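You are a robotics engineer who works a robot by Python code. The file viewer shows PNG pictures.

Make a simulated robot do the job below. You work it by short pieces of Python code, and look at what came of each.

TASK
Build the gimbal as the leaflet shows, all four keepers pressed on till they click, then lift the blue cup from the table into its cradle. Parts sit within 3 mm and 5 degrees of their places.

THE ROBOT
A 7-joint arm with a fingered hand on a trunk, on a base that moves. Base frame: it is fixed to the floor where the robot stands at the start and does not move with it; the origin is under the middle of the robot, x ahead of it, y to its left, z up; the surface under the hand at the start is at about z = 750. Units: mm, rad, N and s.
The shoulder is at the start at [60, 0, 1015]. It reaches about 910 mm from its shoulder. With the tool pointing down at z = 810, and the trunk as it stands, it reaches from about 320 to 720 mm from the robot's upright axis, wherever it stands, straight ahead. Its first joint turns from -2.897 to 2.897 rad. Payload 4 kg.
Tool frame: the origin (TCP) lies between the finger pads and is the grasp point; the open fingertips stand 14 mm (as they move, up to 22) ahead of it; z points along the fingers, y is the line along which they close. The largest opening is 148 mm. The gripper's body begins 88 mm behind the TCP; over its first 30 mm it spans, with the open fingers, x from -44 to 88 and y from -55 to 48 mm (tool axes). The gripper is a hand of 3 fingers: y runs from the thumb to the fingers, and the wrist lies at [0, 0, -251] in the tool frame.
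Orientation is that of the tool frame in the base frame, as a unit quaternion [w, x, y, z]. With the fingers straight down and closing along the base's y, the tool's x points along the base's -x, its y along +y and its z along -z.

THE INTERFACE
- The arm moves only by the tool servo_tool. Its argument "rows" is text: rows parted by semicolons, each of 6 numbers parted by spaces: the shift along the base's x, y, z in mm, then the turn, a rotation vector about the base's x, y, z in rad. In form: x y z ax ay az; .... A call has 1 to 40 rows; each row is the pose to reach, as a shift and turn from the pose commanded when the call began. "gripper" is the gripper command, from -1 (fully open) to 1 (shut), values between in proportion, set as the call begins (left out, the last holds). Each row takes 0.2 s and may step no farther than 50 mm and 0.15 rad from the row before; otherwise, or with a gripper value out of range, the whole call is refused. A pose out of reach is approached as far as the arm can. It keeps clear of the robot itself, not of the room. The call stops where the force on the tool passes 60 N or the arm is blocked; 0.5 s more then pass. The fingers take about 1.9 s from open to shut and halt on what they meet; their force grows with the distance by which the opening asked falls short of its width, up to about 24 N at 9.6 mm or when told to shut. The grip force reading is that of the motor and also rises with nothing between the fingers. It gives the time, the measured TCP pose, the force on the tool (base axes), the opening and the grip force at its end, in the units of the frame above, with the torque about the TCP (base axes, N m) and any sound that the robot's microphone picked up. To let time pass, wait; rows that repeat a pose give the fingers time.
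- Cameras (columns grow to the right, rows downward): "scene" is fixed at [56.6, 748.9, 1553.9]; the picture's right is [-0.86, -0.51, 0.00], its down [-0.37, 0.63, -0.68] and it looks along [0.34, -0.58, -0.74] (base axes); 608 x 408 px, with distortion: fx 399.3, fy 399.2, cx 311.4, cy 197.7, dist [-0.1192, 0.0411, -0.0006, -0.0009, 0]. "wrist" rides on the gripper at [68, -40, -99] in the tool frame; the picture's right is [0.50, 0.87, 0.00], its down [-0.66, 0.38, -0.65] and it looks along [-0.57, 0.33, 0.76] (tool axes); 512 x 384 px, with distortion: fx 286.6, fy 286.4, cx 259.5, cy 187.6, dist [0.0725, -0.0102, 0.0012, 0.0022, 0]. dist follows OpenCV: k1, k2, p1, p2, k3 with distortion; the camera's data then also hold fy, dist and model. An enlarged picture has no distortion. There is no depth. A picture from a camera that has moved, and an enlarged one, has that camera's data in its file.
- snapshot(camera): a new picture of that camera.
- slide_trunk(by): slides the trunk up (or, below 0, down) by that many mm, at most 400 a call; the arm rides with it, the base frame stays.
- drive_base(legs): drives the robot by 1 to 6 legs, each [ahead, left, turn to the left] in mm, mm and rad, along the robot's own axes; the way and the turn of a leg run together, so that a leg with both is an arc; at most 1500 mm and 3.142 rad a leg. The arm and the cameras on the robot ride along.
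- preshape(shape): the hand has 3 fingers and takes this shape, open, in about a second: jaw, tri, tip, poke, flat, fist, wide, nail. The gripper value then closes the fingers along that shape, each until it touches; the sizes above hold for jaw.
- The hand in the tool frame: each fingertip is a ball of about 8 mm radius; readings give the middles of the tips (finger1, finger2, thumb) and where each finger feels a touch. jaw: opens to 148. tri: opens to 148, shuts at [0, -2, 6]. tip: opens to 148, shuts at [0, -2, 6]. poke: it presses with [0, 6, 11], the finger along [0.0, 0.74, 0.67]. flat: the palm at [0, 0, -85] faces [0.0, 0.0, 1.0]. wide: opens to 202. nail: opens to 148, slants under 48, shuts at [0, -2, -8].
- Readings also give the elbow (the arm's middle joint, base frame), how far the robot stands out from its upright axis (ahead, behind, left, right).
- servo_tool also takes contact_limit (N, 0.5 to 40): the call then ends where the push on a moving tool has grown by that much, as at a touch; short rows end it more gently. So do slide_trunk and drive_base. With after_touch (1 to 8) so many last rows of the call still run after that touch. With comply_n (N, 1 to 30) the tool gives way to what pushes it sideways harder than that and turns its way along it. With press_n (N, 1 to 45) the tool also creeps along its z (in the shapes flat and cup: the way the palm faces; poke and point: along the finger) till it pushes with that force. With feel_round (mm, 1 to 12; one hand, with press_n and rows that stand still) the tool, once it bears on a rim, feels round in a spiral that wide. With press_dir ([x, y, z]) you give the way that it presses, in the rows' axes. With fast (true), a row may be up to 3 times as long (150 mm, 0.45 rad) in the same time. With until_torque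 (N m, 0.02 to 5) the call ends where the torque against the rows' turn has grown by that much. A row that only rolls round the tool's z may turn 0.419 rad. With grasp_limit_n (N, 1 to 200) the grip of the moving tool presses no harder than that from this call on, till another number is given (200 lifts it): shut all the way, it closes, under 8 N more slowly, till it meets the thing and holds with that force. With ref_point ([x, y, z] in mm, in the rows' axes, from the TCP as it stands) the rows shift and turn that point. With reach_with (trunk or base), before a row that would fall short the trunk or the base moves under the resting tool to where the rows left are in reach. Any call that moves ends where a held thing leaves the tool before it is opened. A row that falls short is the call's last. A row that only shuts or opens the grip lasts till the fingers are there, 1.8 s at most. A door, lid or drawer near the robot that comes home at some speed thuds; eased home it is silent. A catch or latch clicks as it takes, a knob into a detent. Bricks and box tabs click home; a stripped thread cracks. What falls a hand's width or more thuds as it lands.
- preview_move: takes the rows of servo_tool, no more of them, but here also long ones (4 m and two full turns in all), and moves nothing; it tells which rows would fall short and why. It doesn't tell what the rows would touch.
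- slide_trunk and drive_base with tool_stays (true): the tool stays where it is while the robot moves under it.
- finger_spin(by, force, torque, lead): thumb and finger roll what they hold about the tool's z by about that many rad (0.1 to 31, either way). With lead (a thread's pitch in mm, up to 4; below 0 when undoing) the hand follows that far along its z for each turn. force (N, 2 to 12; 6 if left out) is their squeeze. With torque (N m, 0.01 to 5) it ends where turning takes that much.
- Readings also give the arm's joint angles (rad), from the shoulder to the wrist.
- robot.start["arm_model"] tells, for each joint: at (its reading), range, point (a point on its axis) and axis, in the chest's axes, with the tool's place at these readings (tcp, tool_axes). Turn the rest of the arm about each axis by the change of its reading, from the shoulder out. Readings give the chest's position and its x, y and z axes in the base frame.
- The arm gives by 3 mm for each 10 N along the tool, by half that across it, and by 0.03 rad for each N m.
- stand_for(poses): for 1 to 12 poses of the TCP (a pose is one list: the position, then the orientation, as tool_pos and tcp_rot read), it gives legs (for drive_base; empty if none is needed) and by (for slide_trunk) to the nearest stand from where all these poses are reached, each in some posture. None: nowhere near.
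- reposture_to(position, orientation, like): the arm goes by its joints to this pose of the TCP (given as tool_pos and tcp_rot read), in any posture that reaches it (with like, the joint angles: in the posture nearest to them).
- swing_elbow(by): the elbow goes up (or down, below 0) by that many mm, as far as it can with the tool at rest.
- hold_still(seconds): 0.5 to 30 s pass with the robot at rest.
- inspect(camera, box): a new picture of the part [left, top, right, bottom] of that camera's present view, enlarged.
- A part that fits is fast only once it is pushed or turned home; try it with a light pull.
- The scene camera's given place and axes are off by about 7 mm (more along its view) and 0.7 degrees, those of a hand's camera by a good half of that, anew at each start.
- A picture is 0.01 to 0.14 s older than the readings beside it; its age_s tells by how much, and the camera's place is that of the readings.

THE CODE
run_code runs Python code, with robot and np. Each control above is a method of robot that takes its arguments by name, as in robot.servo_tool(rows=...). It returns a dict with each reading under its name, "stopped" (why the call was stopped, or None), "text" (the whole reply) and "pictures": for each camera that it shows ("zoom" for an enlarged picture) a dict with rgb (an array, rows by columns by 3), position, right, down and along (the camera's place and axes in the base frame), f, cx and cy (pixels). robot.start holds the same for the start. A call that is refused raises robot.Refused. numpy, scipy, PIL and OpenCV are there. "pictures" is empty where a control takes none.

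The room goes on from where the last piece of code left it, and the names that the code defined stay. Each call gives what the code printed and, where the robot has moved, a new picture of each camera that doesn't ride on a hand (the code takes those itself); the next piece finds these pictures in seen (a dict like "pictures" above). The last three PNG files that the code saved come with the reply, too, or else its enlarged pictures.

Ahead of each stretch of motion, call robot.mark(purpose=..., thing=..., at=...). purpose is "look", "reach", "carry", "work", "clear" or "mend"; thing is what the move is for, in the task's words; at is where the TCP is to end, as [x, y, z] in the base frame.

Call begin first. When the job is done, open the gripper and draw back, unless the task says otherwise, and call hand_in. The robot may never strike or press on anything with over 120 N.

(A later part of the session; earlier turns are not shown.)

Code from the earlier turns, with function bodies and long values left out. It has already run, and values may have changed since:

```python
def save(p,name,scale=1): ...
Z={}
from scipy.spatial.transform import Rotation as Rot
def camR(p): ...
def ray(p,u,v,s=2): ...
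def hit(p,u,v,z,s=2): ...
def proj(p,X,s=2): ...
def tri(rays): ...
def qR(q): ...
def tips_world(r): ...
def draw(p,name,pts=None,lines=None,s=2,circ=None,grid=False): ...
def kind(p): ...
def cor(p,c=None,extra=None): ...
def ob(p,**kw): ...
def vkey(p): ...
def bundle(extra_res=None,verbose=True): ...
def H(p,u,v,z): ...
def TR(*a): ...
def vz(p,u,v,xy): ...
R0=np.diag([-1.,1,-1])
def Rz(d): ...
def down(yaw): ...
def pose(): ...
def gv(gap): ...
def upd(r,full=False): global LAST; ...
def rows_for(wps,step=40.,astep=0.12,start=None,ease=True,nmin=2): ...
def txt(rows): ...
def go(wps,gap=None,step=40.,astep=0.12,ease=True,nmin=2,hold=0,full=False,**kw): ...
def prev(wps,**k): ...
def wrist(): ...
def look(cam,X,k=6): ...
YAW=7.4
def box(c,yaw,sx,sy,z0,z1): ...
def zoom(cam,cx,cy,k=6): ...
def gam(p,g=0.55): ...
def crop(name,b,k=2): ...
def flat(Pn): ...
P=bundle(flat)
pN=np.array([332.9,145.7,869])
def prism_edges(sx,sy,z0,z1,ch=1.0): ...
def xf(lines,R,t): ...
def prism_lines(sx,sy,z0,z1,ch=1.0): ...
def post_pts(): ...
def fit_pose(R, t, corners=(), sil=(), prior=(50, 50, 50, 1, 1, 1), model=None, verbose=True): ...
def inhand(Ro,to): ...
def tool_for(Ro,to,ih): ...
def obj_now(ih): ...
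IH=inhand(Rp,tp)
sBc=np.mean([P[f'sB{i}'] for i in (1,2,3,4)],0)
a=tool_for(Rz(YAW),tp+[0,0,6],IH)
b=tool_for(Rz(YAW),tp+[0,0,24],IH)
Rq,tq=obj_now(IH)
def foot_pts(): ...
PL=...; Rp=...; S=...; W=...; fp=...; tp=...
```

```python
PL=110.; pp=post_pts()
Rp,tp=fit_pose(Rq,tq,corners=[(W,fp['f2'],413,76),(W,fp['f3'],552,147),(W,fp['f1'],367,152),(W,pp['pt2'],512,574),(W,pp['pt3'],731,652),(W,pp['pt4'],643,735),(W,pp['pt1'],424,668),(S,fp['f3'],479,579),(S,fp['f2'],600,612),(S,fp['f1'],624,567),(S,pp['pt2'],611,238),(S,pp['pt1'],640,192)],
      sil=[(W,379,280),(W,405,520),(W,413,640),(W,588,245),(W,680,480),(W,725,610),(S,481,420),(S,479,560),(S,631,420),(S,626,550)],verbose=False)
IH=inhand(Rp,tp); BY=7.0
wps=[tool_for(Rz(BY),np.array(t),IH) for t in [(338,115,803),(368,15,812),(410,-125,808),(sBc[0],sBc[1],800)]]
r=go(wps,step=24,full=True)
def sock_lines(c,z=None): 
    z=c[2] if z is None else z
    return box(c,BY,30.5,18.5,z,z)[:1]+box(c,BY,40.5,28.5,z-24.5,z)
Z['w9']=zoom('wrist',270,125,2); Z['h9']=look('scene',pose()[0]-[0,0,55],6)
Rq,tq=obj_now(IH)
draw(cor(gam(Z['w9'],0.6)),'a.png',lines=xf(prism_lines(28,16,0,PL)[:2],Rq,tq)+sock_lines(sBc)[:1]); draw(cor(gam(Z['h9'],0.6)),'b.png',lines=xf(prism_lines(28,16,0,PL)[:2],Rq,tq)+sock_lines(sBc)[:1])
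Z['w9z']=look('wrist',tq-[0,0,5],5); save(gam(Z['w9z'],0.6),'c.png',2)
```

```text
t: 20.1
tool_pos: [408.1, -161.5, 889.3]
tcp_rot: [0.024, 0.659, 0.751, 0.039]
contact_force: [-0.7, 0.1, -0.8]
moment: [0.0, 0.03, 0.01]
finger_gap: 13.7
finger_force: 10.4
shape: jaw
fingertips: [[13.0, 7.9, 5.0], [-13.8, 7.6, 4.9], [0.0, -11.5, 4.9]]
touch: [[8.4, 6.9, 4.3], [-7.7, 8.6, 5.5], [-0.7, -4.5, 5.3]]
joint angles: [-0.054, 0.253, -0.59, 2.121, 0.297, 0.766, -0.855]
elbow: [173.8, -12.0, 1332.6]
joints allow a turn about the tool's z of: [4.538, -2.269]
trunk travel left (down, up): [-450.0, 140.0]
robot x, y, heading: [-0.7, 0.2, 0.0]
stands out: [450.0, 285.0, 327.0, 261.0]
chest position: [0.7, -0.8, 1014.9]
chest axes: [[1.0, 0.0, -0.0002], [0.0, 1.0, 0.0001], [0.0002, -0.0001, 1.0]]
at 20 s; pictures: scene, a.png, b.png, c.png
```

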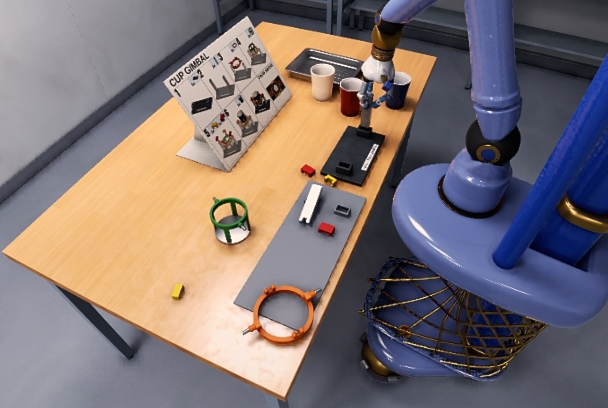

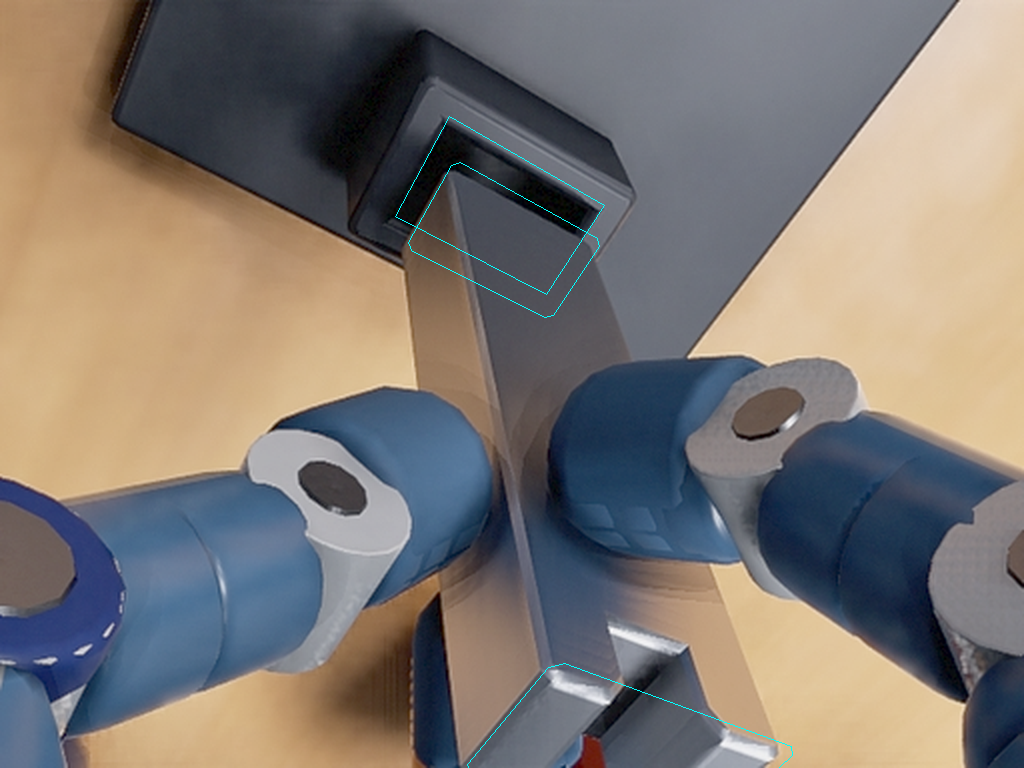

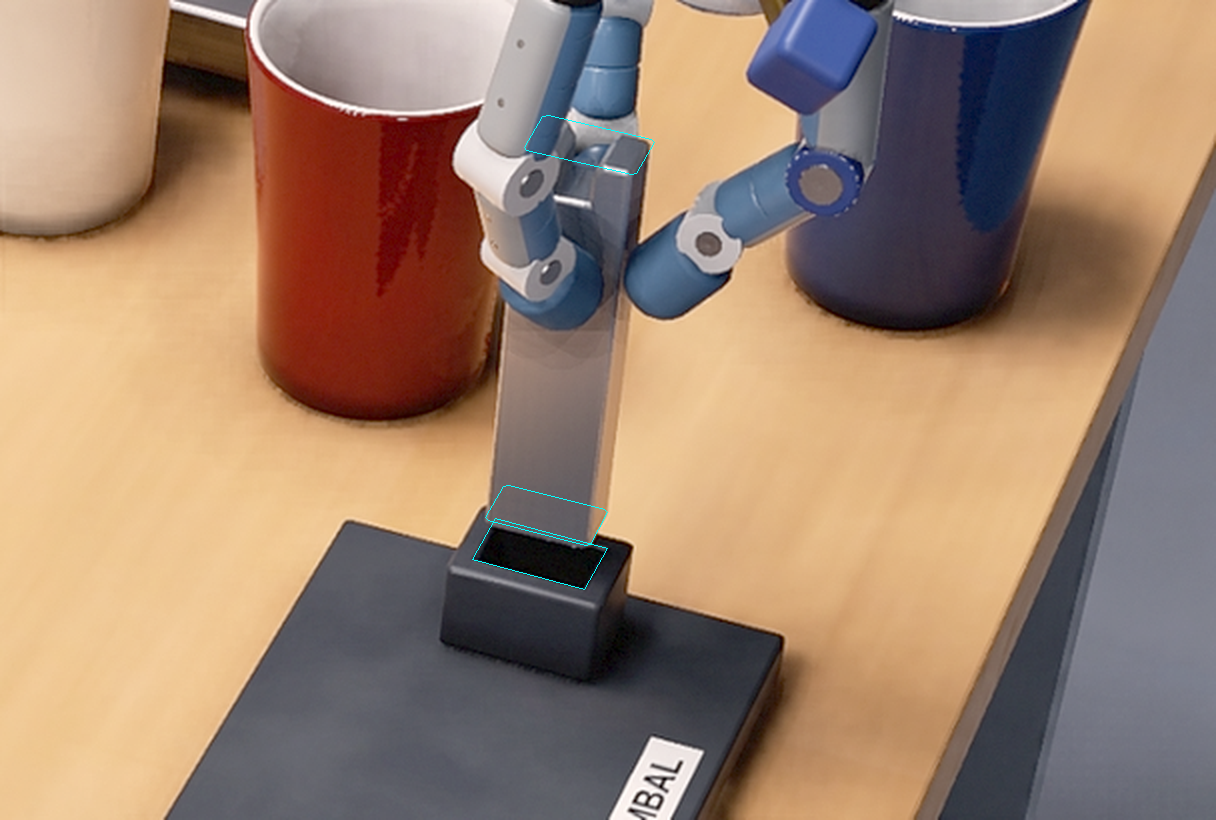

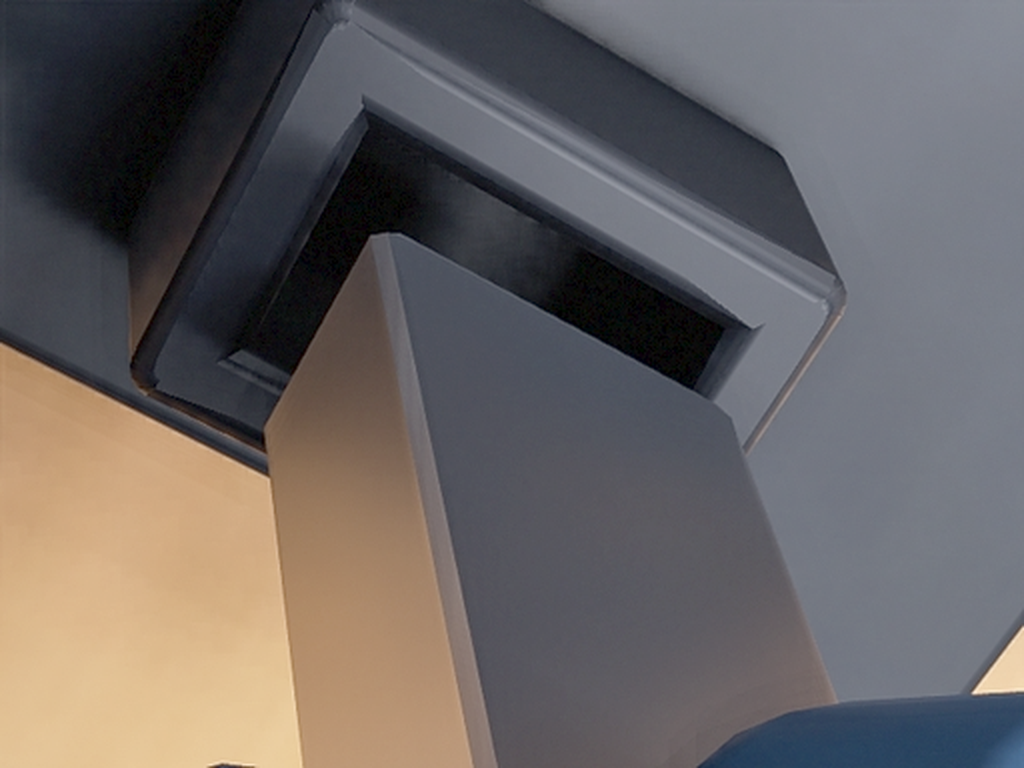

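```python
ob(Z['w9z'],sB3=(363,96,4),sB4=(763,326,4),sB2=(220,363,4)); ob(Z['w9'],baseNR=(113,121,3))
P=bundle(flat)
for n in ['baseFL','baseNR','lb1','sB1','sB2','sB3','sB4','sA2','sA3','matB']: print(n,P[n])
c=np.array([H(Z['w9z'],u,v,P['sB3'][2]) for u,v in [(363,96),(763,326),(220,363)]]); print(c,(c[1]+c[2])/2,np.linalg.norm(c[1]-c[0]),np.linalg.norm(c[2]-c[0]),np.degrees(np.arctan2(*(c[1]-c[0])[1::-1])))
W,S,W2=Z['w9z'],Z['h9'],Z['w9']
Rp,tp=fit_pose(Rq,tq,corners=[(W,fp['f2'],384,238),(W,fp['f3'],722,413),(W,fp['f1'],266,428),(S,fp['f2'],586,545),(S,fp['f1'],606,513),(S,fp['f3'],489,518),(S,pp['pt2'],632,172),(S,pp['pt1'],648,143),(W2,pp['pt2'],551,675),(W2,pp['pt3'],776,752)],
   sil=[(W,296,750),(W,275,540),(W,832,690),(W,770,520),(W2,457,740),(W2,740,640),(S,504,330),(S,490,490),(S,627,330),(S,610,480)])
```

```text
cost 49.42352740944288 n 274
scene [-6.77  2.16  1.19] [-0.84 -0.28 -0.07] sd [2.11 2.43 2.87] [0.15 0.12 0.12]
wrist [-3.27  0.74  1.64] [-0.32 -0.08  0.18] sd [0.71 0.79 0.83] [0.11 0.12 0.1 ]
baseFL [453.12  50.07 763.61]
baseNR [ 359.9  -191.09  763.47]
lb1 [357.43 -15.7  764.46]
sB1 [ 434.05 -165.21  789.62]
sB2 [ 403.08 -170.09  789.76]
sB3 [ 400.53 -150.15  790.16]
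sB4 [ 431.6  -146.51  790.39]
sA2 [381.62   6.33 790.38]
sA3 [379.66  25.1  790.39]
matB [467.03  88.59 755.3 ]
[[ 400.39 -150.25  790.16]
 [ 431.97 -146.55  790.16]
 [ 402.86 -170.23  790.16]] [ 417.41 -158.39  790.16] 31.789502473378327 20.132742412299162 6.680926516174731
res [-3.51 -2.33  0.84  2.19  0.55  0.49  0.78 -0.01 -0.22 -0.29 -0.01  1.   -1.36  1.12 -0.78  0.57 -0.1   0.42 -2.02  0.24  1.26 -0.74  1.23 -0.54
 -0.12  0.02 -0.45  0.3  -1.57 -1.08] 
sd [0.17 0.15 0.39 0.15 0.17 0.51] 
t [ 417.06 -159.26  801.16] rpy [-0.03  0.72  7.34]
at 20 s; pictures: none, as the robot has not moved
```

```python
IH=inhand(Rp,tp); SB=np.array([417.4,-158.4,790.]); BY=6.9
r=go([tool_for(Rz(BY),SB+[0,0,5],IH),tool_for(Rz(BY),SB+[0,0,-36],IH)],step=5,ease=False,contact_limit=4,full=True)
print(obj_now(IH)[1])
Z['w10']=zoom('wrist',270,125,2); Z['h10']=look('scene',pose()[0]-[0,0,45],6)
Rq,tq=obj_now(IH)
draw(cor(gam(Z['w10'],0.6)),'a.png',lines=xf(prism_lines(28,16,0,PL)[1:2],Rq,tq)); draw(cor(gam(Z['h10'],0.6)),'b.png',lines=xf(prism_lines(28,16,0,PL)[1:2],Rq,tq))
```

```text
t: 22.4
tool_pos: [406.3, -158.7, 852.6]
tcp_rot: [0.032, 0.664, 0.746, 0.043]
contact_force: [-0.3, -0.7, -1.5]
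moment: [0.03, 0.0, -0.01]
finger_gap: 14.7
finger_force: 10.0
shape: jaw
fingertips: [[13.0, 7.9, 5.0], [-14.5, 7.3, 4.9], [-0.5, -11.1, 3.8]]
touch: [[7.5, 7.3, 5.4], [-7.8, 6.5, 5.2], [0.3, -3.7, 5.1]]
joint angles: [-0.007, 0.316, -0.541, 2.178, 0.389, 0.644, -0.929]
elbow: [194.1, -20.0, 1322.8]
joints allow a turn about the tool's z of: [4.538, -3.491]
trunk travel left (down, up): [-450.0, 140.0]
robot x, y, heading: [-0.7, 0.2, 0.0]
stands out: [447.0, 285.0, 327.0, 261.0]
chest position: [0.6, -0.7, 1014.8]
chest axes: [[1.0, 0.0, -0.0001], [0.0, 1.0, 0.0], [0.0001, 0.0, 1.0]]
stopped in row 9: the force on the tool changed by as much as was asked; the commanded pose now lies on the row's line, as far along as the tool got
[ 416.8  -156.94  764.62]
at 22 s; pictures: scene, a.png, b.png
```

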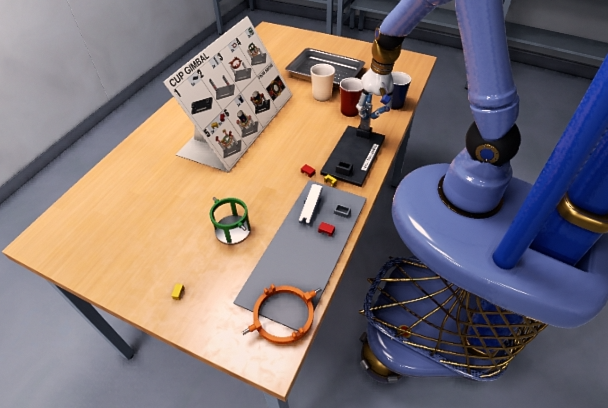

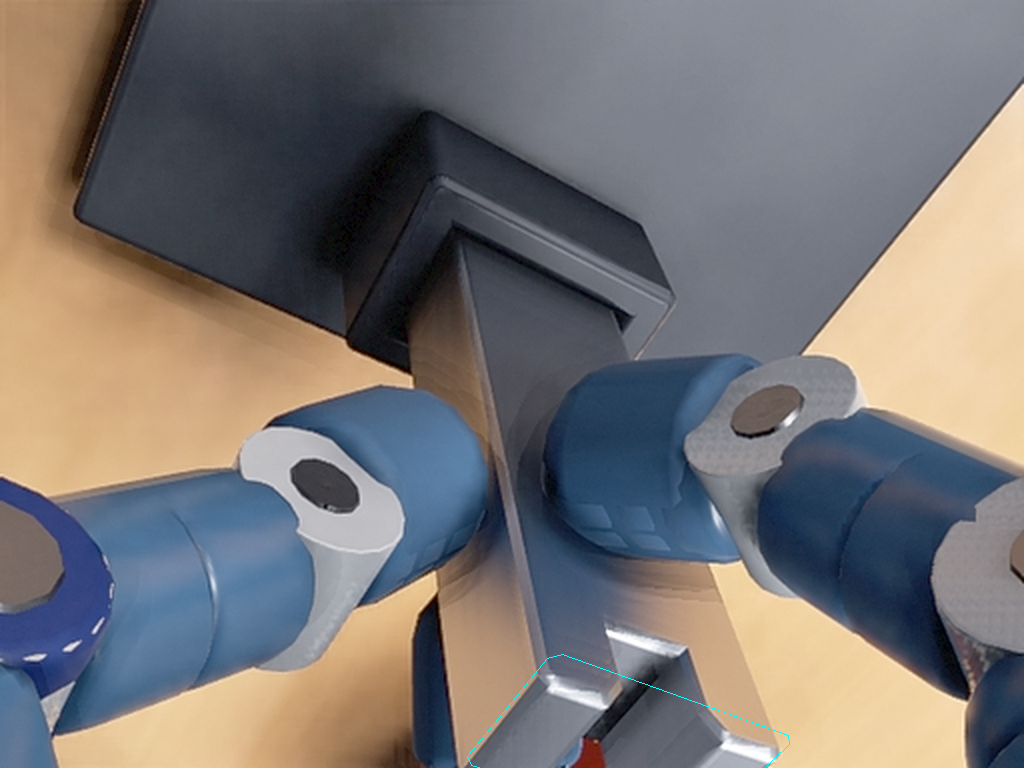

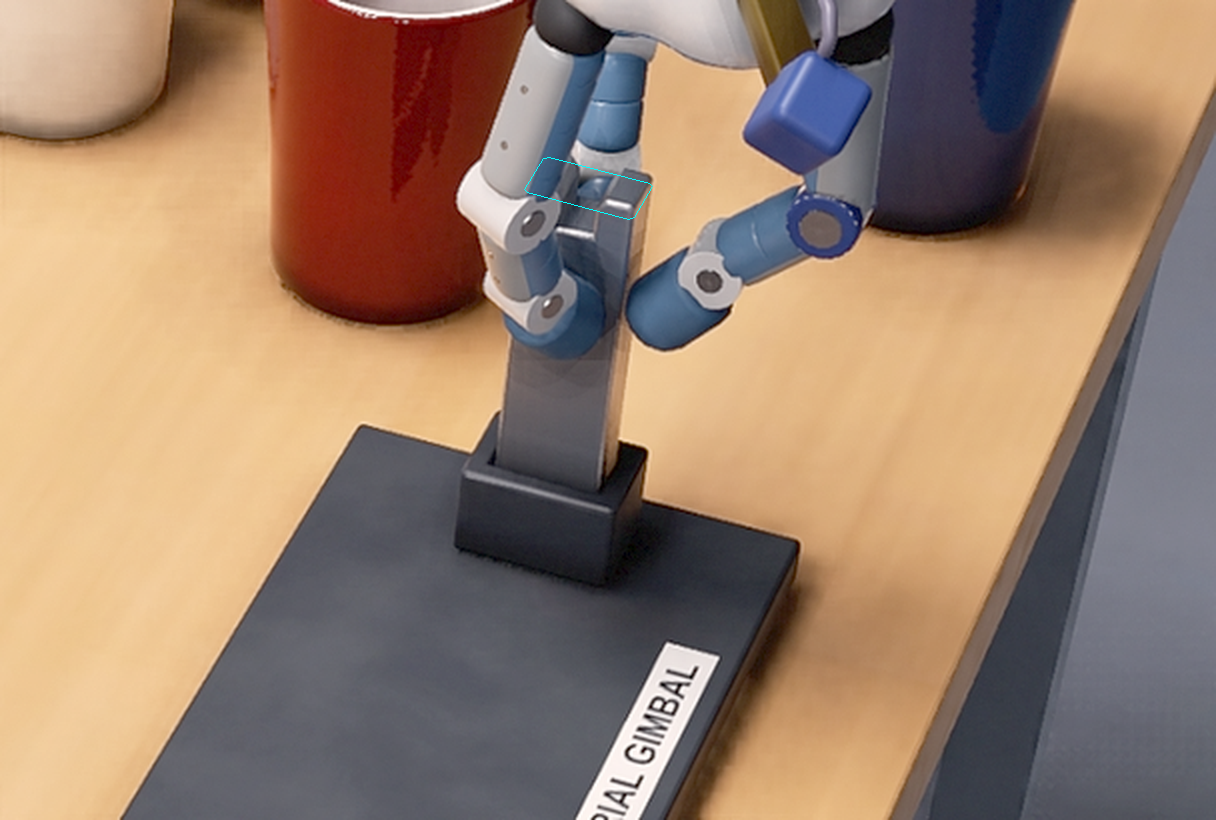

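```python
robot.mark(purpose='work',thing='second post (the standing one)',at=[406.,-159.,849.])
r=upd(robot.servo_tool(rows='0 0 -1.5 0 0 0; 0 0 -3 0 0 0; 0 0 -4.5 0 0 0; 0 0 -4.5 0 0 0; 0 0 -4.5 0 0 0'),True)
print(obj_now(IH)[1])
Z['h11']=look('scene',pose()[0]-[0,0,45],6); Rq,tq=obj_now(IH)
draw(cor(gam(Z['h11'],0.6)),'b.png',lines=xf(prism_lines(28,16,0,PL)[1:2],Rq,tq))
```

```text
t: 23.5
tool_pos: [406.6, -159.0, 851.5]
tcp_rot: [0.034, 0.665, 0.745, 0.043]
contact_force: [0.1, 1.0, 8.6]
mean force: [-0.53, 0.72, 8.05]
moment: [0.01, -0.05, 0.01]
finger_gap: 15.1
finger_force: 10.3
shape: jaw
fingertips: [[13.5, 6.4, 5.1], [-12.9, 6.6, 5.0], [-0.5, -11.1, 3.8]]
touch: [[8.0, 5.7, 5.4], [-8.4, 6.6, 5.4], [-1.1, -5.2, 5.1]]
joint angles: [-0.002, 0.318, -0.538, 2.182, 0.396, 0.637, -0.935]
elbow: [194.8, -15.2, 1324.6]
joints allow a turn about the tool's z of: [4.538, -3.491]
trunk travel left (down, up): [-450.0, 140.0]
robot x, y, heading: [-0.7, 0.2, 0.0]
stands out: [447.0, 285.0, 328.0, 261.0]
chest position: [0.2, -0.5, 1014.9]
chest axes: [[1.0, 0.0, 0.0004], [0.0, 1.0, -0.0002], [-0.0004, 0.0002, 1.0]]
[ 417.36 -157.5   763.55]
at 24 s; pictures: scene, b.png
```

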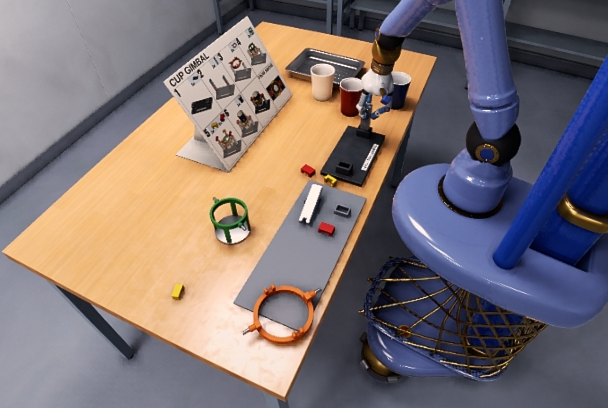

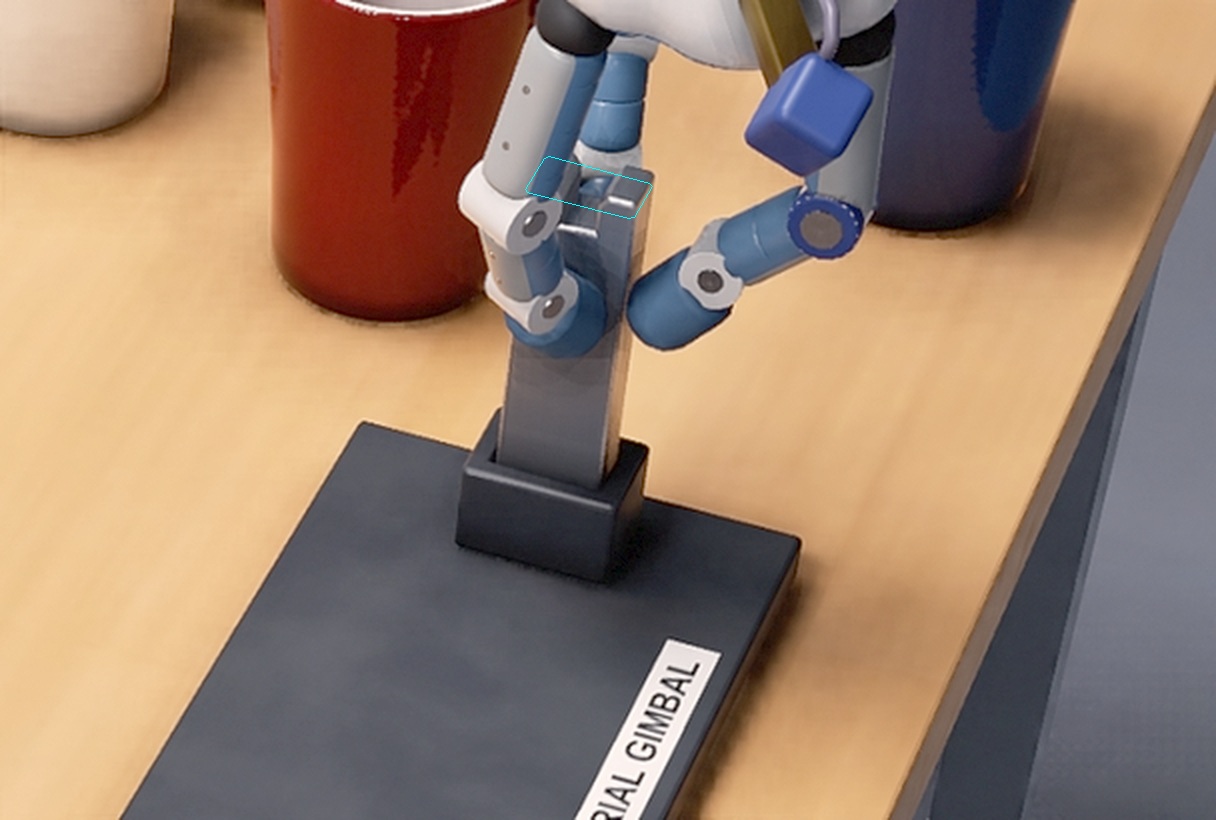

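```python
S=Z['h11']
for nm,(u,v),off in [('post top near corner',(631,205),(-12.8,7.0)),('post top -y corner',(650,173),(-12.8,-6.9)),('slot floor',(580,232),(0,7.5)),('socket inner corner',(598,490),(-15.9,10)),('socket foot',(604,582),(-20,14))]:
    xy=SB[:2]+Rz(BY)[:2,:2]@off; print(nm,vz(S,u,v,xy),xy)
S=Z['s4']
for nm,(u,v),off in [('old top',(978,199),(-12.8,7.0)),('old slot floor',(912,226),(0,7.5)),('holder foot',(960,587),(-18.5,12.5))]:
    xy=pN[:2]+Rz(YAW)[:2,:2]@off; print(nm,vz(S,u,v,xy),xy)
Z['w11']=zoom('wrist',280,180,2); Rq,tq=obj_now(IH); draw(cor(gam(Z['w11'],0.6)),'a.png',lines=xf(prism_lines(28,16,0,PL)[1:2],Rq,tq))
```

```text
post top near corner [ 403.76 -153.02  875.24] [ 403.85 -152.99]
post top -y corner [ 405.18 -166.91  875.61] [ 405.52 -166.79]
slot floor [ 415.41 -151.38  864.13] [ 416.5  -150.95]
socket inner corner [ 401.5  -149.97  790.75] [ 400.41 -150.38]
socket foot [ 395.47 -147.05  765.08] [ 395.86 -146.9 ]
old top [319.12 150.92 869.36] [319.31 150.99]
old slot floor [331.84 153.09 856.72] [331.93 153.14]
holder foot [312.57 155.56 756.85] [312.94 155.71]
at 24 s; pictures: a.png
```

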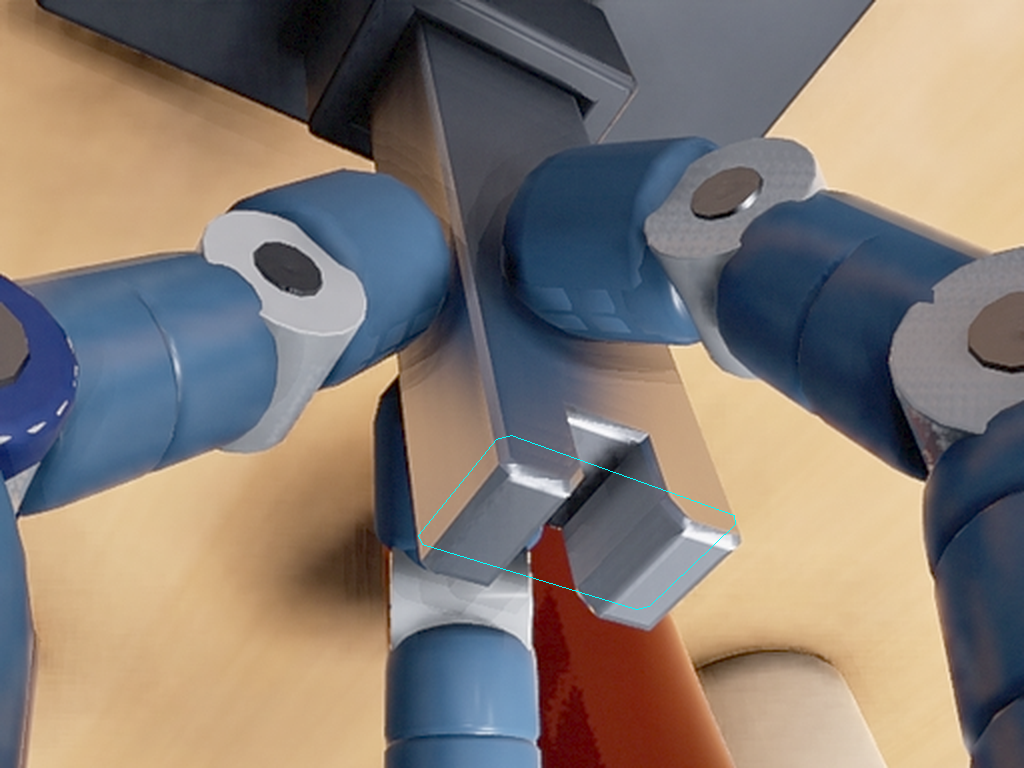

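```python
u=np.array([-0.207,0.962,-0.177]);u/=np.linalg.norm(u); xx=np.array([0.977,0.21,0]); xx-=u*(xx@u); xx/=np.linalg.norm(xx); Rf=np.c_[xx,np.cross(u,xx),u]
m1,m2,m3,m4=[-13.2,-7.8,0.8],[13.2,-7.8,0.8],[-13.2,-7.7,109.3],[13.2,-7.7,109.3]
Rf,tf=fit_pose(Rf,np.array([418,126,787.]),corners=[(Z['s4'],m1,660,214),(Z['w4'],m1,262,268),(Z['w5a'],m1,627,100),(Z['s4'],m2,543,190),(Z['w4'],m2,163,450),(Z['w5a'],m2,826,178),
  (Z['s4'],m3,501,624),(Z['w4'],m3,881,521),(Z['w5c'],m3,643,88),(Z['s4'],m4,379,597),(Z['w4'],m4,767,655),(Z['w5c'],m4,839,216)])
print(Rf, tf+Rf[:,2]*110)
# tool in post frame: y=-z_post, z=+y_post
Rtp=np.c_[[1,0,0],[0,0,-1],[0,1,0]].astype(float); ttp=np.array([0,-2-5.5,92.7])
Rg=Rf@Rtp; pg=tf+Rf@ttp; print(pg,Rg,np.linalg.det(Rg))
SA=np.array([396.1,17.0,790.])
IH2=(Rtp.T,-Rtp.T@ttp)
pins,Rins=tool_for(Rz(BY+180),SA+[0,0,10],IH2); print(pins,Rins)
def Rx(d): return Rot.from_euler('x',d,degrees=True).as_matrix()
p,R=pose()
wps=[(p+[0,0,55],None),(np.array([400,30,905]),down(-125)),(pg+[0,5,45],Rg),(pg,None),(pg+[0,0,50],None),(np.array([400,190,880]),down(-90)),(np.array([400,150,900]),down(-20)),(np.array([395,80,905]),Rz(BY)@Rx(-45)@R0),(pins+[0,5,10],Rins),(pins-[0,0,37],None)]
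def prev_long(wps):
    p0,Rs=pose(); rows=[np.r_[np.array(w[0])-p0,0,0,0] for w in wps]; Rl=Rs
    for r_,w in zip(rows,wps):
        if w[1] is not None: Rl=w[1]
        r_[3:]=Rot.from_matrix(Rl@Rs.T).as_rotvec()
    r=robot.preview_move(rows=txt(rows)); print(r['text']); return r
r=prev_long(wps)
```

```text
res [-2.61 -0.88  0.53  0.04 -0.23 -0.5  -1.57 -1.04  0.62 -0.81  0.4  -0.58 -0.98  4.03  3.12  0.79 -1.5   8.49  0.08  3.45  0.75  0.98 -0.45  7.3 ] 
sd [0.3  0.16 0.45 0.36 1.04 0.27] 
t [419.7  124.58 786.23] rpy [-100.81    2.44   11.9 ]
[[ 0.98 -0.   -0.21]
 [ 0.21 -0.19  0.96]
 [-0.04 -0.98 -0.19]] [396.56 230.12 765.62]
[400.22 214.97 776.22] [[ 0.98  0.21 -0.  ]
 [ 0.21 -0.96 -0.19]
 [-0.04  0.19 -0.98]] 0.9999999999999997
[395.2   24.45 892.7 ] [[-0.99  0.    0.12]
 [-0.12  0.   -0.99]
 [ 0.   -1.    0.  ]]
every row is in reach
fingertips at the last pose, as now bent (base frame): [[384.0, 18.0, 847.0], [410.0, 21.0, 845.0], [397.0, 21.0, 864.0]]
at 24 s; pictures: scene
```

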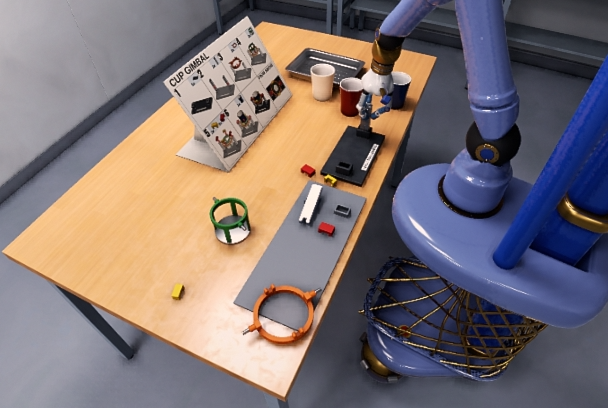

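```python
def go2(wps,pre=None,off=(0,0,0),gap=None,step=40.,astep=0.12,ease=True,hold=0,full=False,**kw):
    # pre: rows run first (e.g. to let the fingers open); off: measured minus commanded at the start
    rows=rows_for(wps,step,astep,ease=ease); rows[:,:3]+=off
    if pre: rows=np.vstack([np.r_[off,0,0,0]]*pre+[rows])
    if hold: rows=np.vstack([rows]+[rows[-1:]]*hold)
    if gap is not None: kw['gripper']=gv(gap)
    return upd(robot.servo_tool(rows=txt(rows),**kw),full)
p,R=pose()
robot.mark(purpose='clear',thing='second post (the standing one)',at=[float(x) for x in p+[0,0,55]])
go2([(p+[2,0,58],None)],pre=3,off=(0,0,3),gap=52,step=25)
robot.mark(purpose='mend',thing='fallen post',at=[float(x) for x in pg])
r=go([(np.array([402,20,900]),down(-125)),(pg-Rg[:,2]*50,Rg)],step=40,astep=0.135,full=True)
w12=wrist(); save(gam(w12,0.8),'a.png',2)
Z['w12']=look('wrist',tf+Rf[:,2]*75,2.5); draw(cor(gam(Z['w12'],0.9)),'b.png',lines=xf(prism_lines(28,16,0,PL)[:2],Rf,tf))
Z['h12']=look('scene',tf+Rf[:,2]*60,6); draw(cor(gam(Z['h12'],0.9)),'c.png',lines=xf(prism_lines(28,16,0,PL)[:2],Rf,tf))
```

```text
t 25.4 pos [ 408.7 -159.2  908.9] rpy [  6.12   0.54 -83.31] F [0.3, 0.3, 0.3] M [-0.03, 0.0, 0.0] gap 53.2 grip 0.1 stop None {"joints allow a turn about the tool's z of": [4.538, -2.269]}
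t: 28.8
tool_pos: [400.8, 225.9, 824.3]
tcp_rot: [0.096, 0.99, 0.104, -0.01]
contact_force: [0.0, 0.8, 0.1]
moment: [0.0, -0.04, -0.01]
finger_gap: 53.2
finger_force: 0.0
shape: jaw
fingertips: [[29.6, 15.5, 6.2], [-29.5, 17.8, 6.5], [-0.5, -34.0, 5.8]]
joint angles: [-1.047, 0.559, -0.464, 1.913, 0.113, 0.84, 1.911]
elbow: [175.7, 169.5, 1283.4]
joints allow a turn about the tool's z of: [1.92, -5.934]
trunk travel left (down, up): [-450.0, 140.0]
robot x, y, heading: [-0.7, 0.2, 0.0]
stands out: [485.0, 285.0, 331.0, 261.0]
chest position: [0.5, -0.6, 1015.0]
chest axes: [[1.0, 0.0, 0.0], [0.0, 1.0, -0.0001], [0.0, 0.0001, 1.0]]
at 29 s; pictures: scene, a.png, b.png, c.png
```

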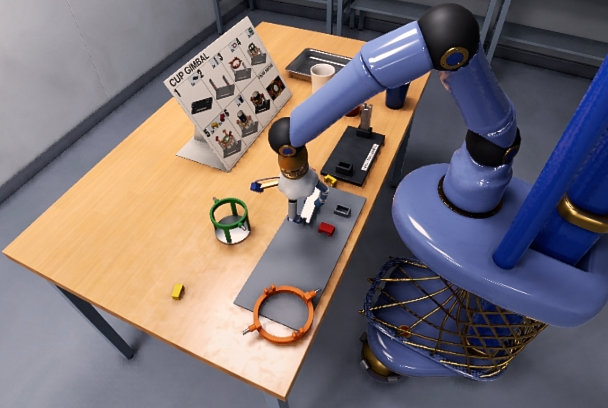

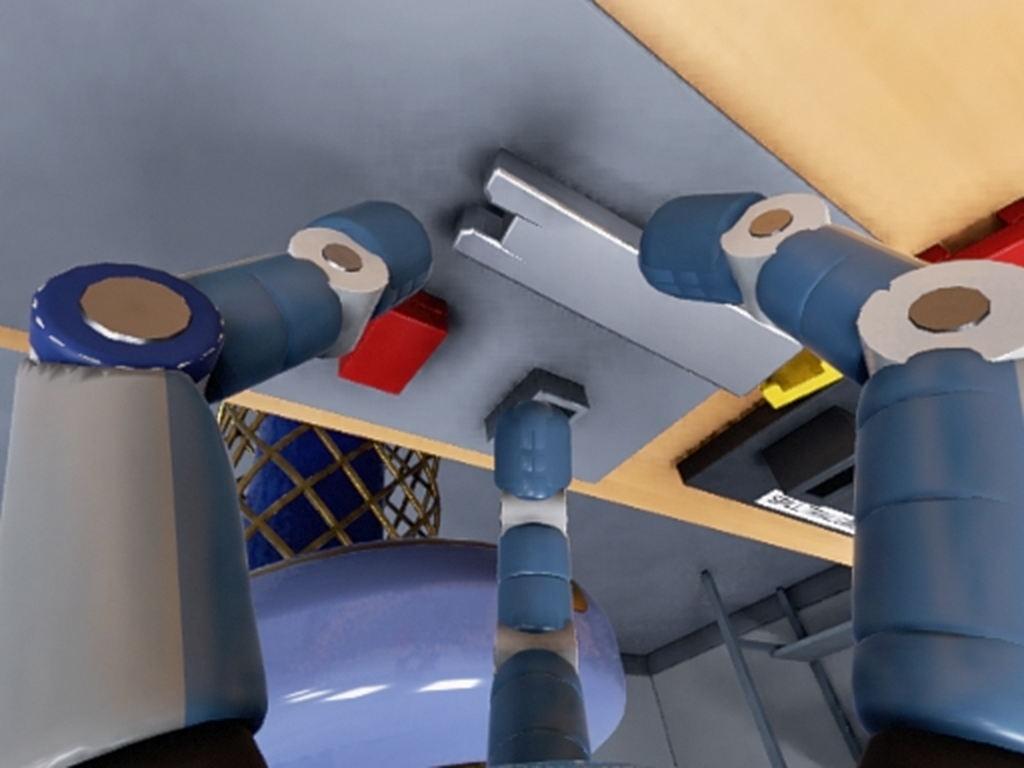

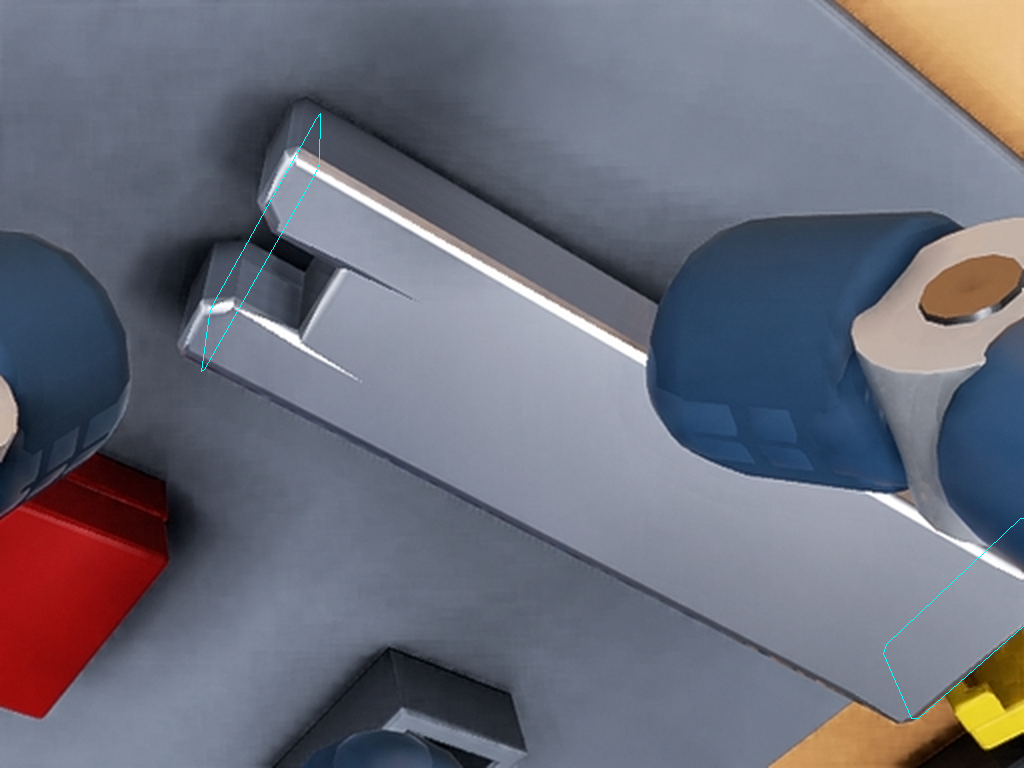

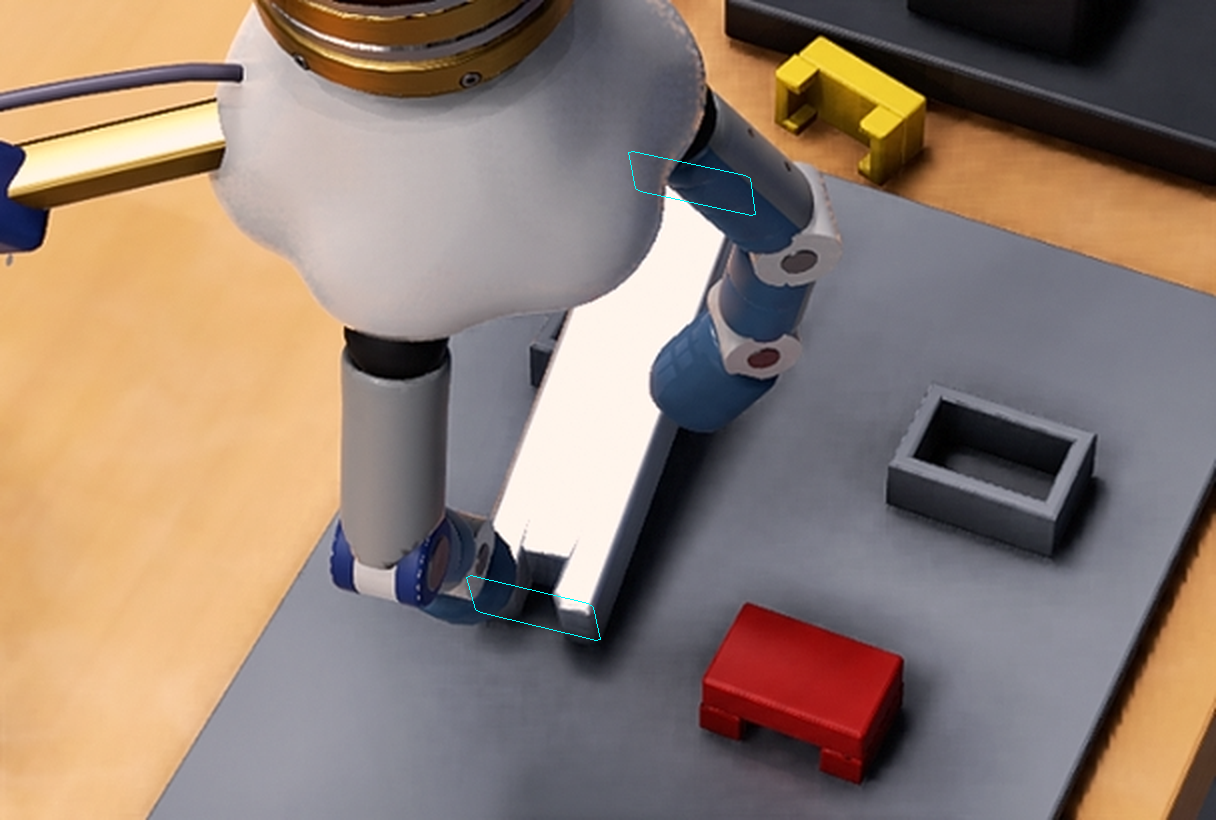

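```python
ob(Z['w12'],r2b=(167,560,3),r2c=(40,717,3),hN1=(526,753,3),hN2=(402,709,3))
ob(Z['h12'],r2b=(746,603),r2c=(903,659),hN1=(933,385),hN2=(889,462),hN3=(1056,516),red2a=(703,681),r2d=(866,742))
ob(Z['w5'],hN2=(657,194,3),hN3=(442,61,3)); ob(Z['w8'],hN2=(596,106,3))
ob(Z['w4n'],r2b=(404,481,4),red2a=(512,560,4),r2d=(739,334,4),hN1=(40,59,4),hN2=(203,180,4))
P=bundle(flat)
for n in ['r2b','r2c','red2a','r2d','hN1','hN2','hN3','matB','sB3']: print(n,P[n])
for L_ in (110,112):
    m3,m4=[-13.2,-7.7,L_-0.7],[13.2,-7.7,L_-0.7]
    Rf2,tf2=fit_pose(Rf,tf,corners=[(Z['w12'],m1,905,720),(Z['w12'],m3,183,347),(Z['w12'],m4,292,155),(Z['h12'],m3,590,611),(Z['w5c'],m3,643,88),(Z['w5c'],m4,839,216),(Z['w5a'],m1,627,100),(Z['w5a'],m2,826,178),(Z['h8'],m1,292,338),(Z['h8'],m2,179,313),(Z['h8'],m3,135,778),(Z['h8'],m4,18,746)])
    print(tf2+Rf2[:,2]*L_)
```

```text
big wrist fp4 [-3.11  7.21]
cost 55.457958892471794 n 312
scene [-6.04  3.33  0.31] [-0.79 -0.35 -0.12] sd [1.88 2.33 2.56] [0.14 0.11 0.11]
wrist [-2.56  1.42  1.5 ] [-0.28 -0.06  0.08] sd [0.57 0.75 0.81] [0.11 0.12 0.09]
r2b [356.39 212.15 772.89]
r2c [321.29 208.39 772.99]
red2a [353.91 233.71 772.56]
r2d [318.41 230.12 771.95]
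hN1 [352.82 136.35 769.52]
hN2 [349.67 161.82 770.36]
hN3 [312.3  157.32 771.51]
matB [467.23  89.24 755.47]
sB3 [ 401.32 -150.16  790.02]
res [-2.2   2.44  3.28  1.13  4.39  0.23 -0.81  0.06 -1.67 -0.23 -0.35 -0.    2.15 -4.17  3.99 -1.95  0.05  0.86 -0.44  0.21 -0.19 -2.71 -0.88 -2.15] 
sd [0.46 0.2  0.8  0.52 1.41 0.39] 
t [418.95 126.6  789.19] rpy [-103.26    1.23   11.64]
[396.82 231.36 763.96]
res [ 1.21  0.28  1.44  1.29  1.92 -0.72 -0.77  0.73 -0.62 -2.68  0.12 -3.07 -0.71 -0.72  0.25 -0.19  0.16 -0.25 -0.25 -0.15 -0.15 -2.04 -0.86 -0.79] 
sd [0.25 0.2  0.37 0.29 0.94 0.22] 
t [419.65 125.03 787.78] rpy [-102.37    2.31   11.79]
[396.34 231.93 763.82]
at 29 s; pictures: none, as the robot has not moved
```

```python
PL=112.; pp=post_pts(); Rf,tf=Rf2,tf2
Rf=Rot.from_euler('xyz',[-102.3,1.5,11.8],degrees=True).as_matrix(); tf=np.array([396.34,231.93,763.9])-Rf[:,2]*PL
pin=tf+Rf@np.array([0,-2.5,83.5])
Rg=Rot.from_rotvec(Rf[:,0]*np.radians(2.8)).as_matrix()@Rf@Rtp
pg=pin-Rg@np.array([0,11.7,5.7]); print(pg,Rg[:,2],'thumb open',pg+Rg@np.array([0,-31,6]))
r=go([(pg-Rg[:,2]*22,Rg)],gap=45,step=20)
r=go([(pg,Rg)],step=5,ease=False,contact_limit=3,full=True)
w13=zoom('wrist',280,170,2); draw(cor(gam(w13,0.9)),'a.png',lines=xf(prism_lines(28,16,0,PL)[:2],Rf,tf))
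Z['h13']=look('scene',tf+Rf[:,2]*80,6); save(gam(Z['h13'],0.8),'b.png',2)
```

```text
[399.69 217.48 776.1 ] [ 0.01 -0.17 -0.99] thumb open [393.35 246.38 765.07]
t 29.8 pos [400.  220.2 797.1] rpy [   9.42   -1.45 -168.02] F [0.2, -0.4, 0.7] M [-0.01, -0.04, 0.01] gap 43.6 grip 0.1 stop None {"joints allow a turn about the tool's z of": [1.92, -5.934]}
t: 31.7
tool_pos: [398.2, 217.1, 778.0]
tcp_rot: [0.082, 0.991, 0.104, -0.005]
contact_force: [0.1, -0.6, 1.4]
moment: [0.02, -0.02, 0.02]
finger_gap: 44.2
finger_force: 0.1
shape: jaw
fingertips: [[26.4, 14.7, 6.7], [-26.1, 14.5, 6.0], [-0.3, -29.4, 6.3]]
touch: [-, -, [5.2, -33.2, 14.9]]
joint angles: [-0.995, 0.628, -0.421, 1.972, 0.168, 0.686, 1.862]
elbow: [195.2, 179.1, 1266.4]
joints allow a turn about the tool's z of: [1.92, -5.934]
trunk travel left (down, up): [-450.0, 140.0]
robot x, y, heading: [-0.7, 0.2, 0.0]
stands out: [483.0, 285.0, 328.0, 261.0]
chest position: [0.5, -0.5, 1015.0]
chest axes: [[1.0, 0.0, 0.0], [0.0, 1.0, -0.0002], [0.0, 0.0002, 1.0]]
stopped in row 5: the force on the tool changed by as much as was asked; the commanded pose now lies on the row's line, as far along as the tool got
at 32 s; pictures: scene, a.png, b.png
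```

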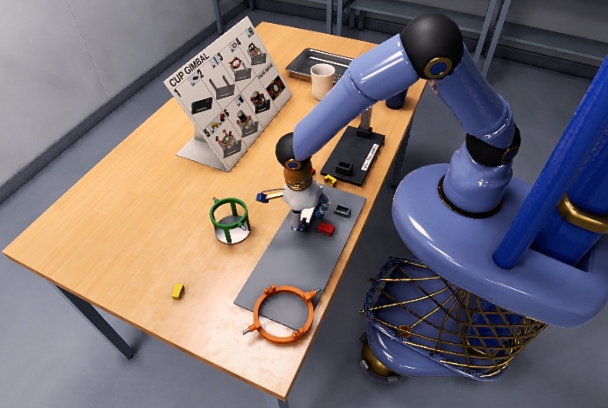

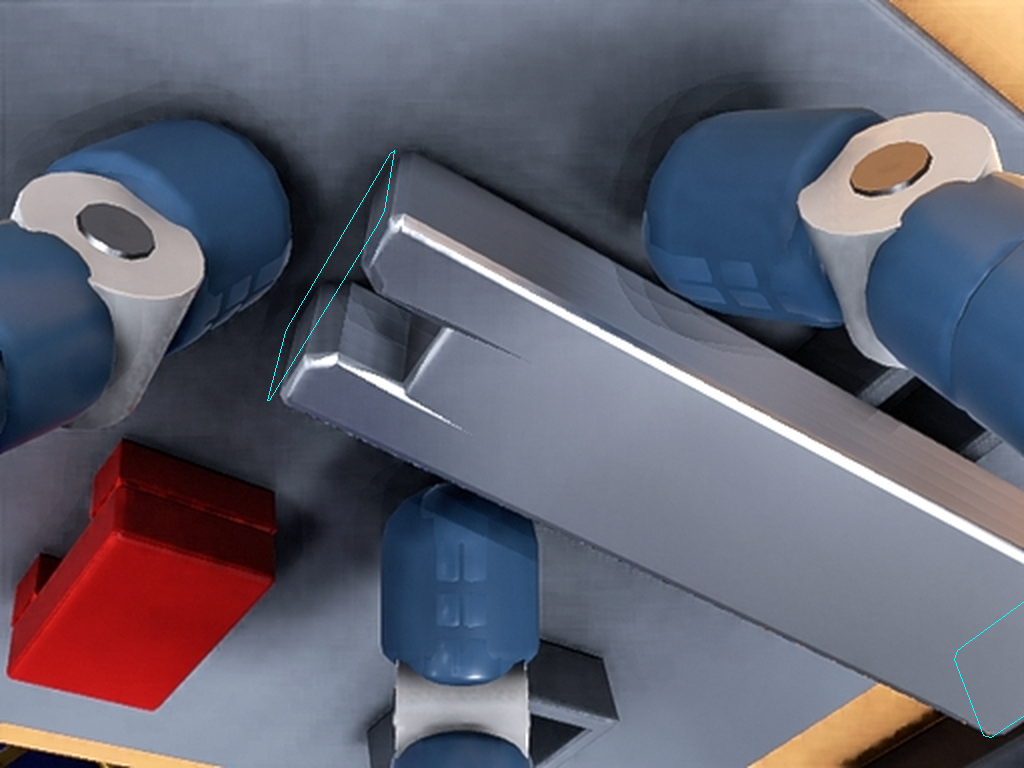

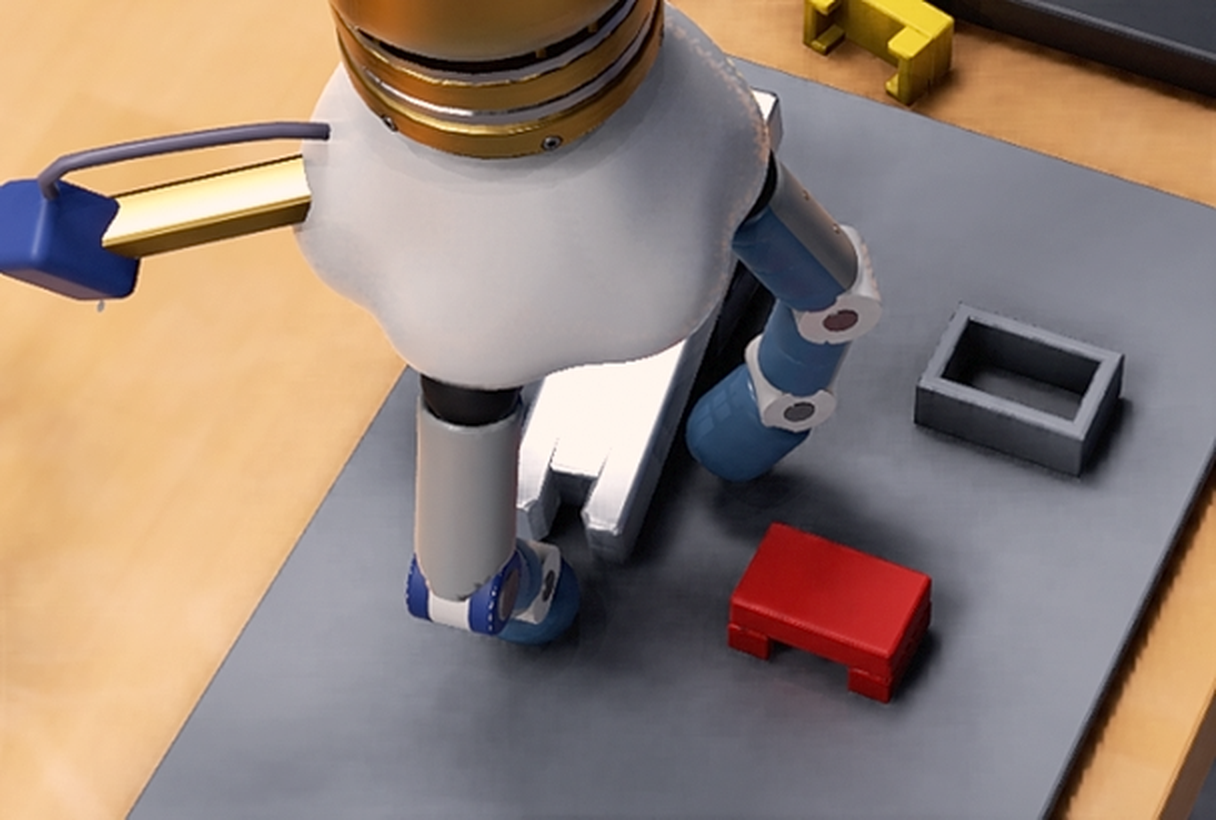

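```python
r=upd(robot.servo_tool(rows='0.6 0 0.4 0 0 0; 0.6 0 0.4 0 0 0',gripper=gv(36),grasp_limit_n=12))
r=upd(robot.servo_tool(rows='0 0 0 0 0 0',gripper=1,grasp_limit_n=12),True)
w14=zoom('wrist',290,170,2); save(gam(w14,0.9),'a.png',2)
Z['h14']=look('scene',tf+Rf[:,2]*80,6); save(gam(Z['h14'],0.8),'b.png',2)
```

```text
t 33.0 pos [399.1 217.4 778.3] rpy [   9.41   -1.56 -168.15] F [-0.8, 0.9, 0.2] M [-0.02, 0.01, 0.01] gap 35.2 grip 1.4 stop None {'touch': [[14.0, 9.7, 5.5], [-14.1, 11.0, 5.9], None], "joints allow a turn about the tool's z of": [1.92, -5.934]}
t: 33.7
tool_pos: [399.1, 217.2, 778.2]
tcp_rot: [0.083, 0.991, 0.104, -0.005]
contact_force: [0.0, 1.0, -0.4]
mean force: [0.56, 0.0, 0.1]
moment: [-0.02, 0.02, 0.02]
finger_gap: 35.4
finger_force: 11.7
shape: jaw
fingertips: [[19.9, 8.5, 3.8], [-20.3, 9.4, 3.7], [0.2, -20.1, 2.9]]
touch: [[13.9, 8.6, 3.7], [-14.1, 10.6, 3.9], [0.2, -17.4, 2.8]]
joint angles: [-0.993, 0.628, -0.422, 1.967, 0.166, 0.689, 1.862]
elbow: [195.2, 179.1, 1266.4]
joints allow a turn about the tool's z of: [1.92, -5.934]
trunk travel left (down, up): [-450.0, 140.0]
robot x, y, heading: [-0.7, 0.2, 0.0]
stands out: [484.0, 285.0, 328.0, 261.0]
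chest position: [0.6, -0.5, 1015.0]
chest axes: [[1.0, 0.0, -0.0001], [0.0, 1.0, -0.0002], [0.0001, 0.0002, 1.0]]
stopped in row 1: the held thing left the tool; the commanded pose is now the measured one
at 34 s; pictures: scene, a.png, b.png
```

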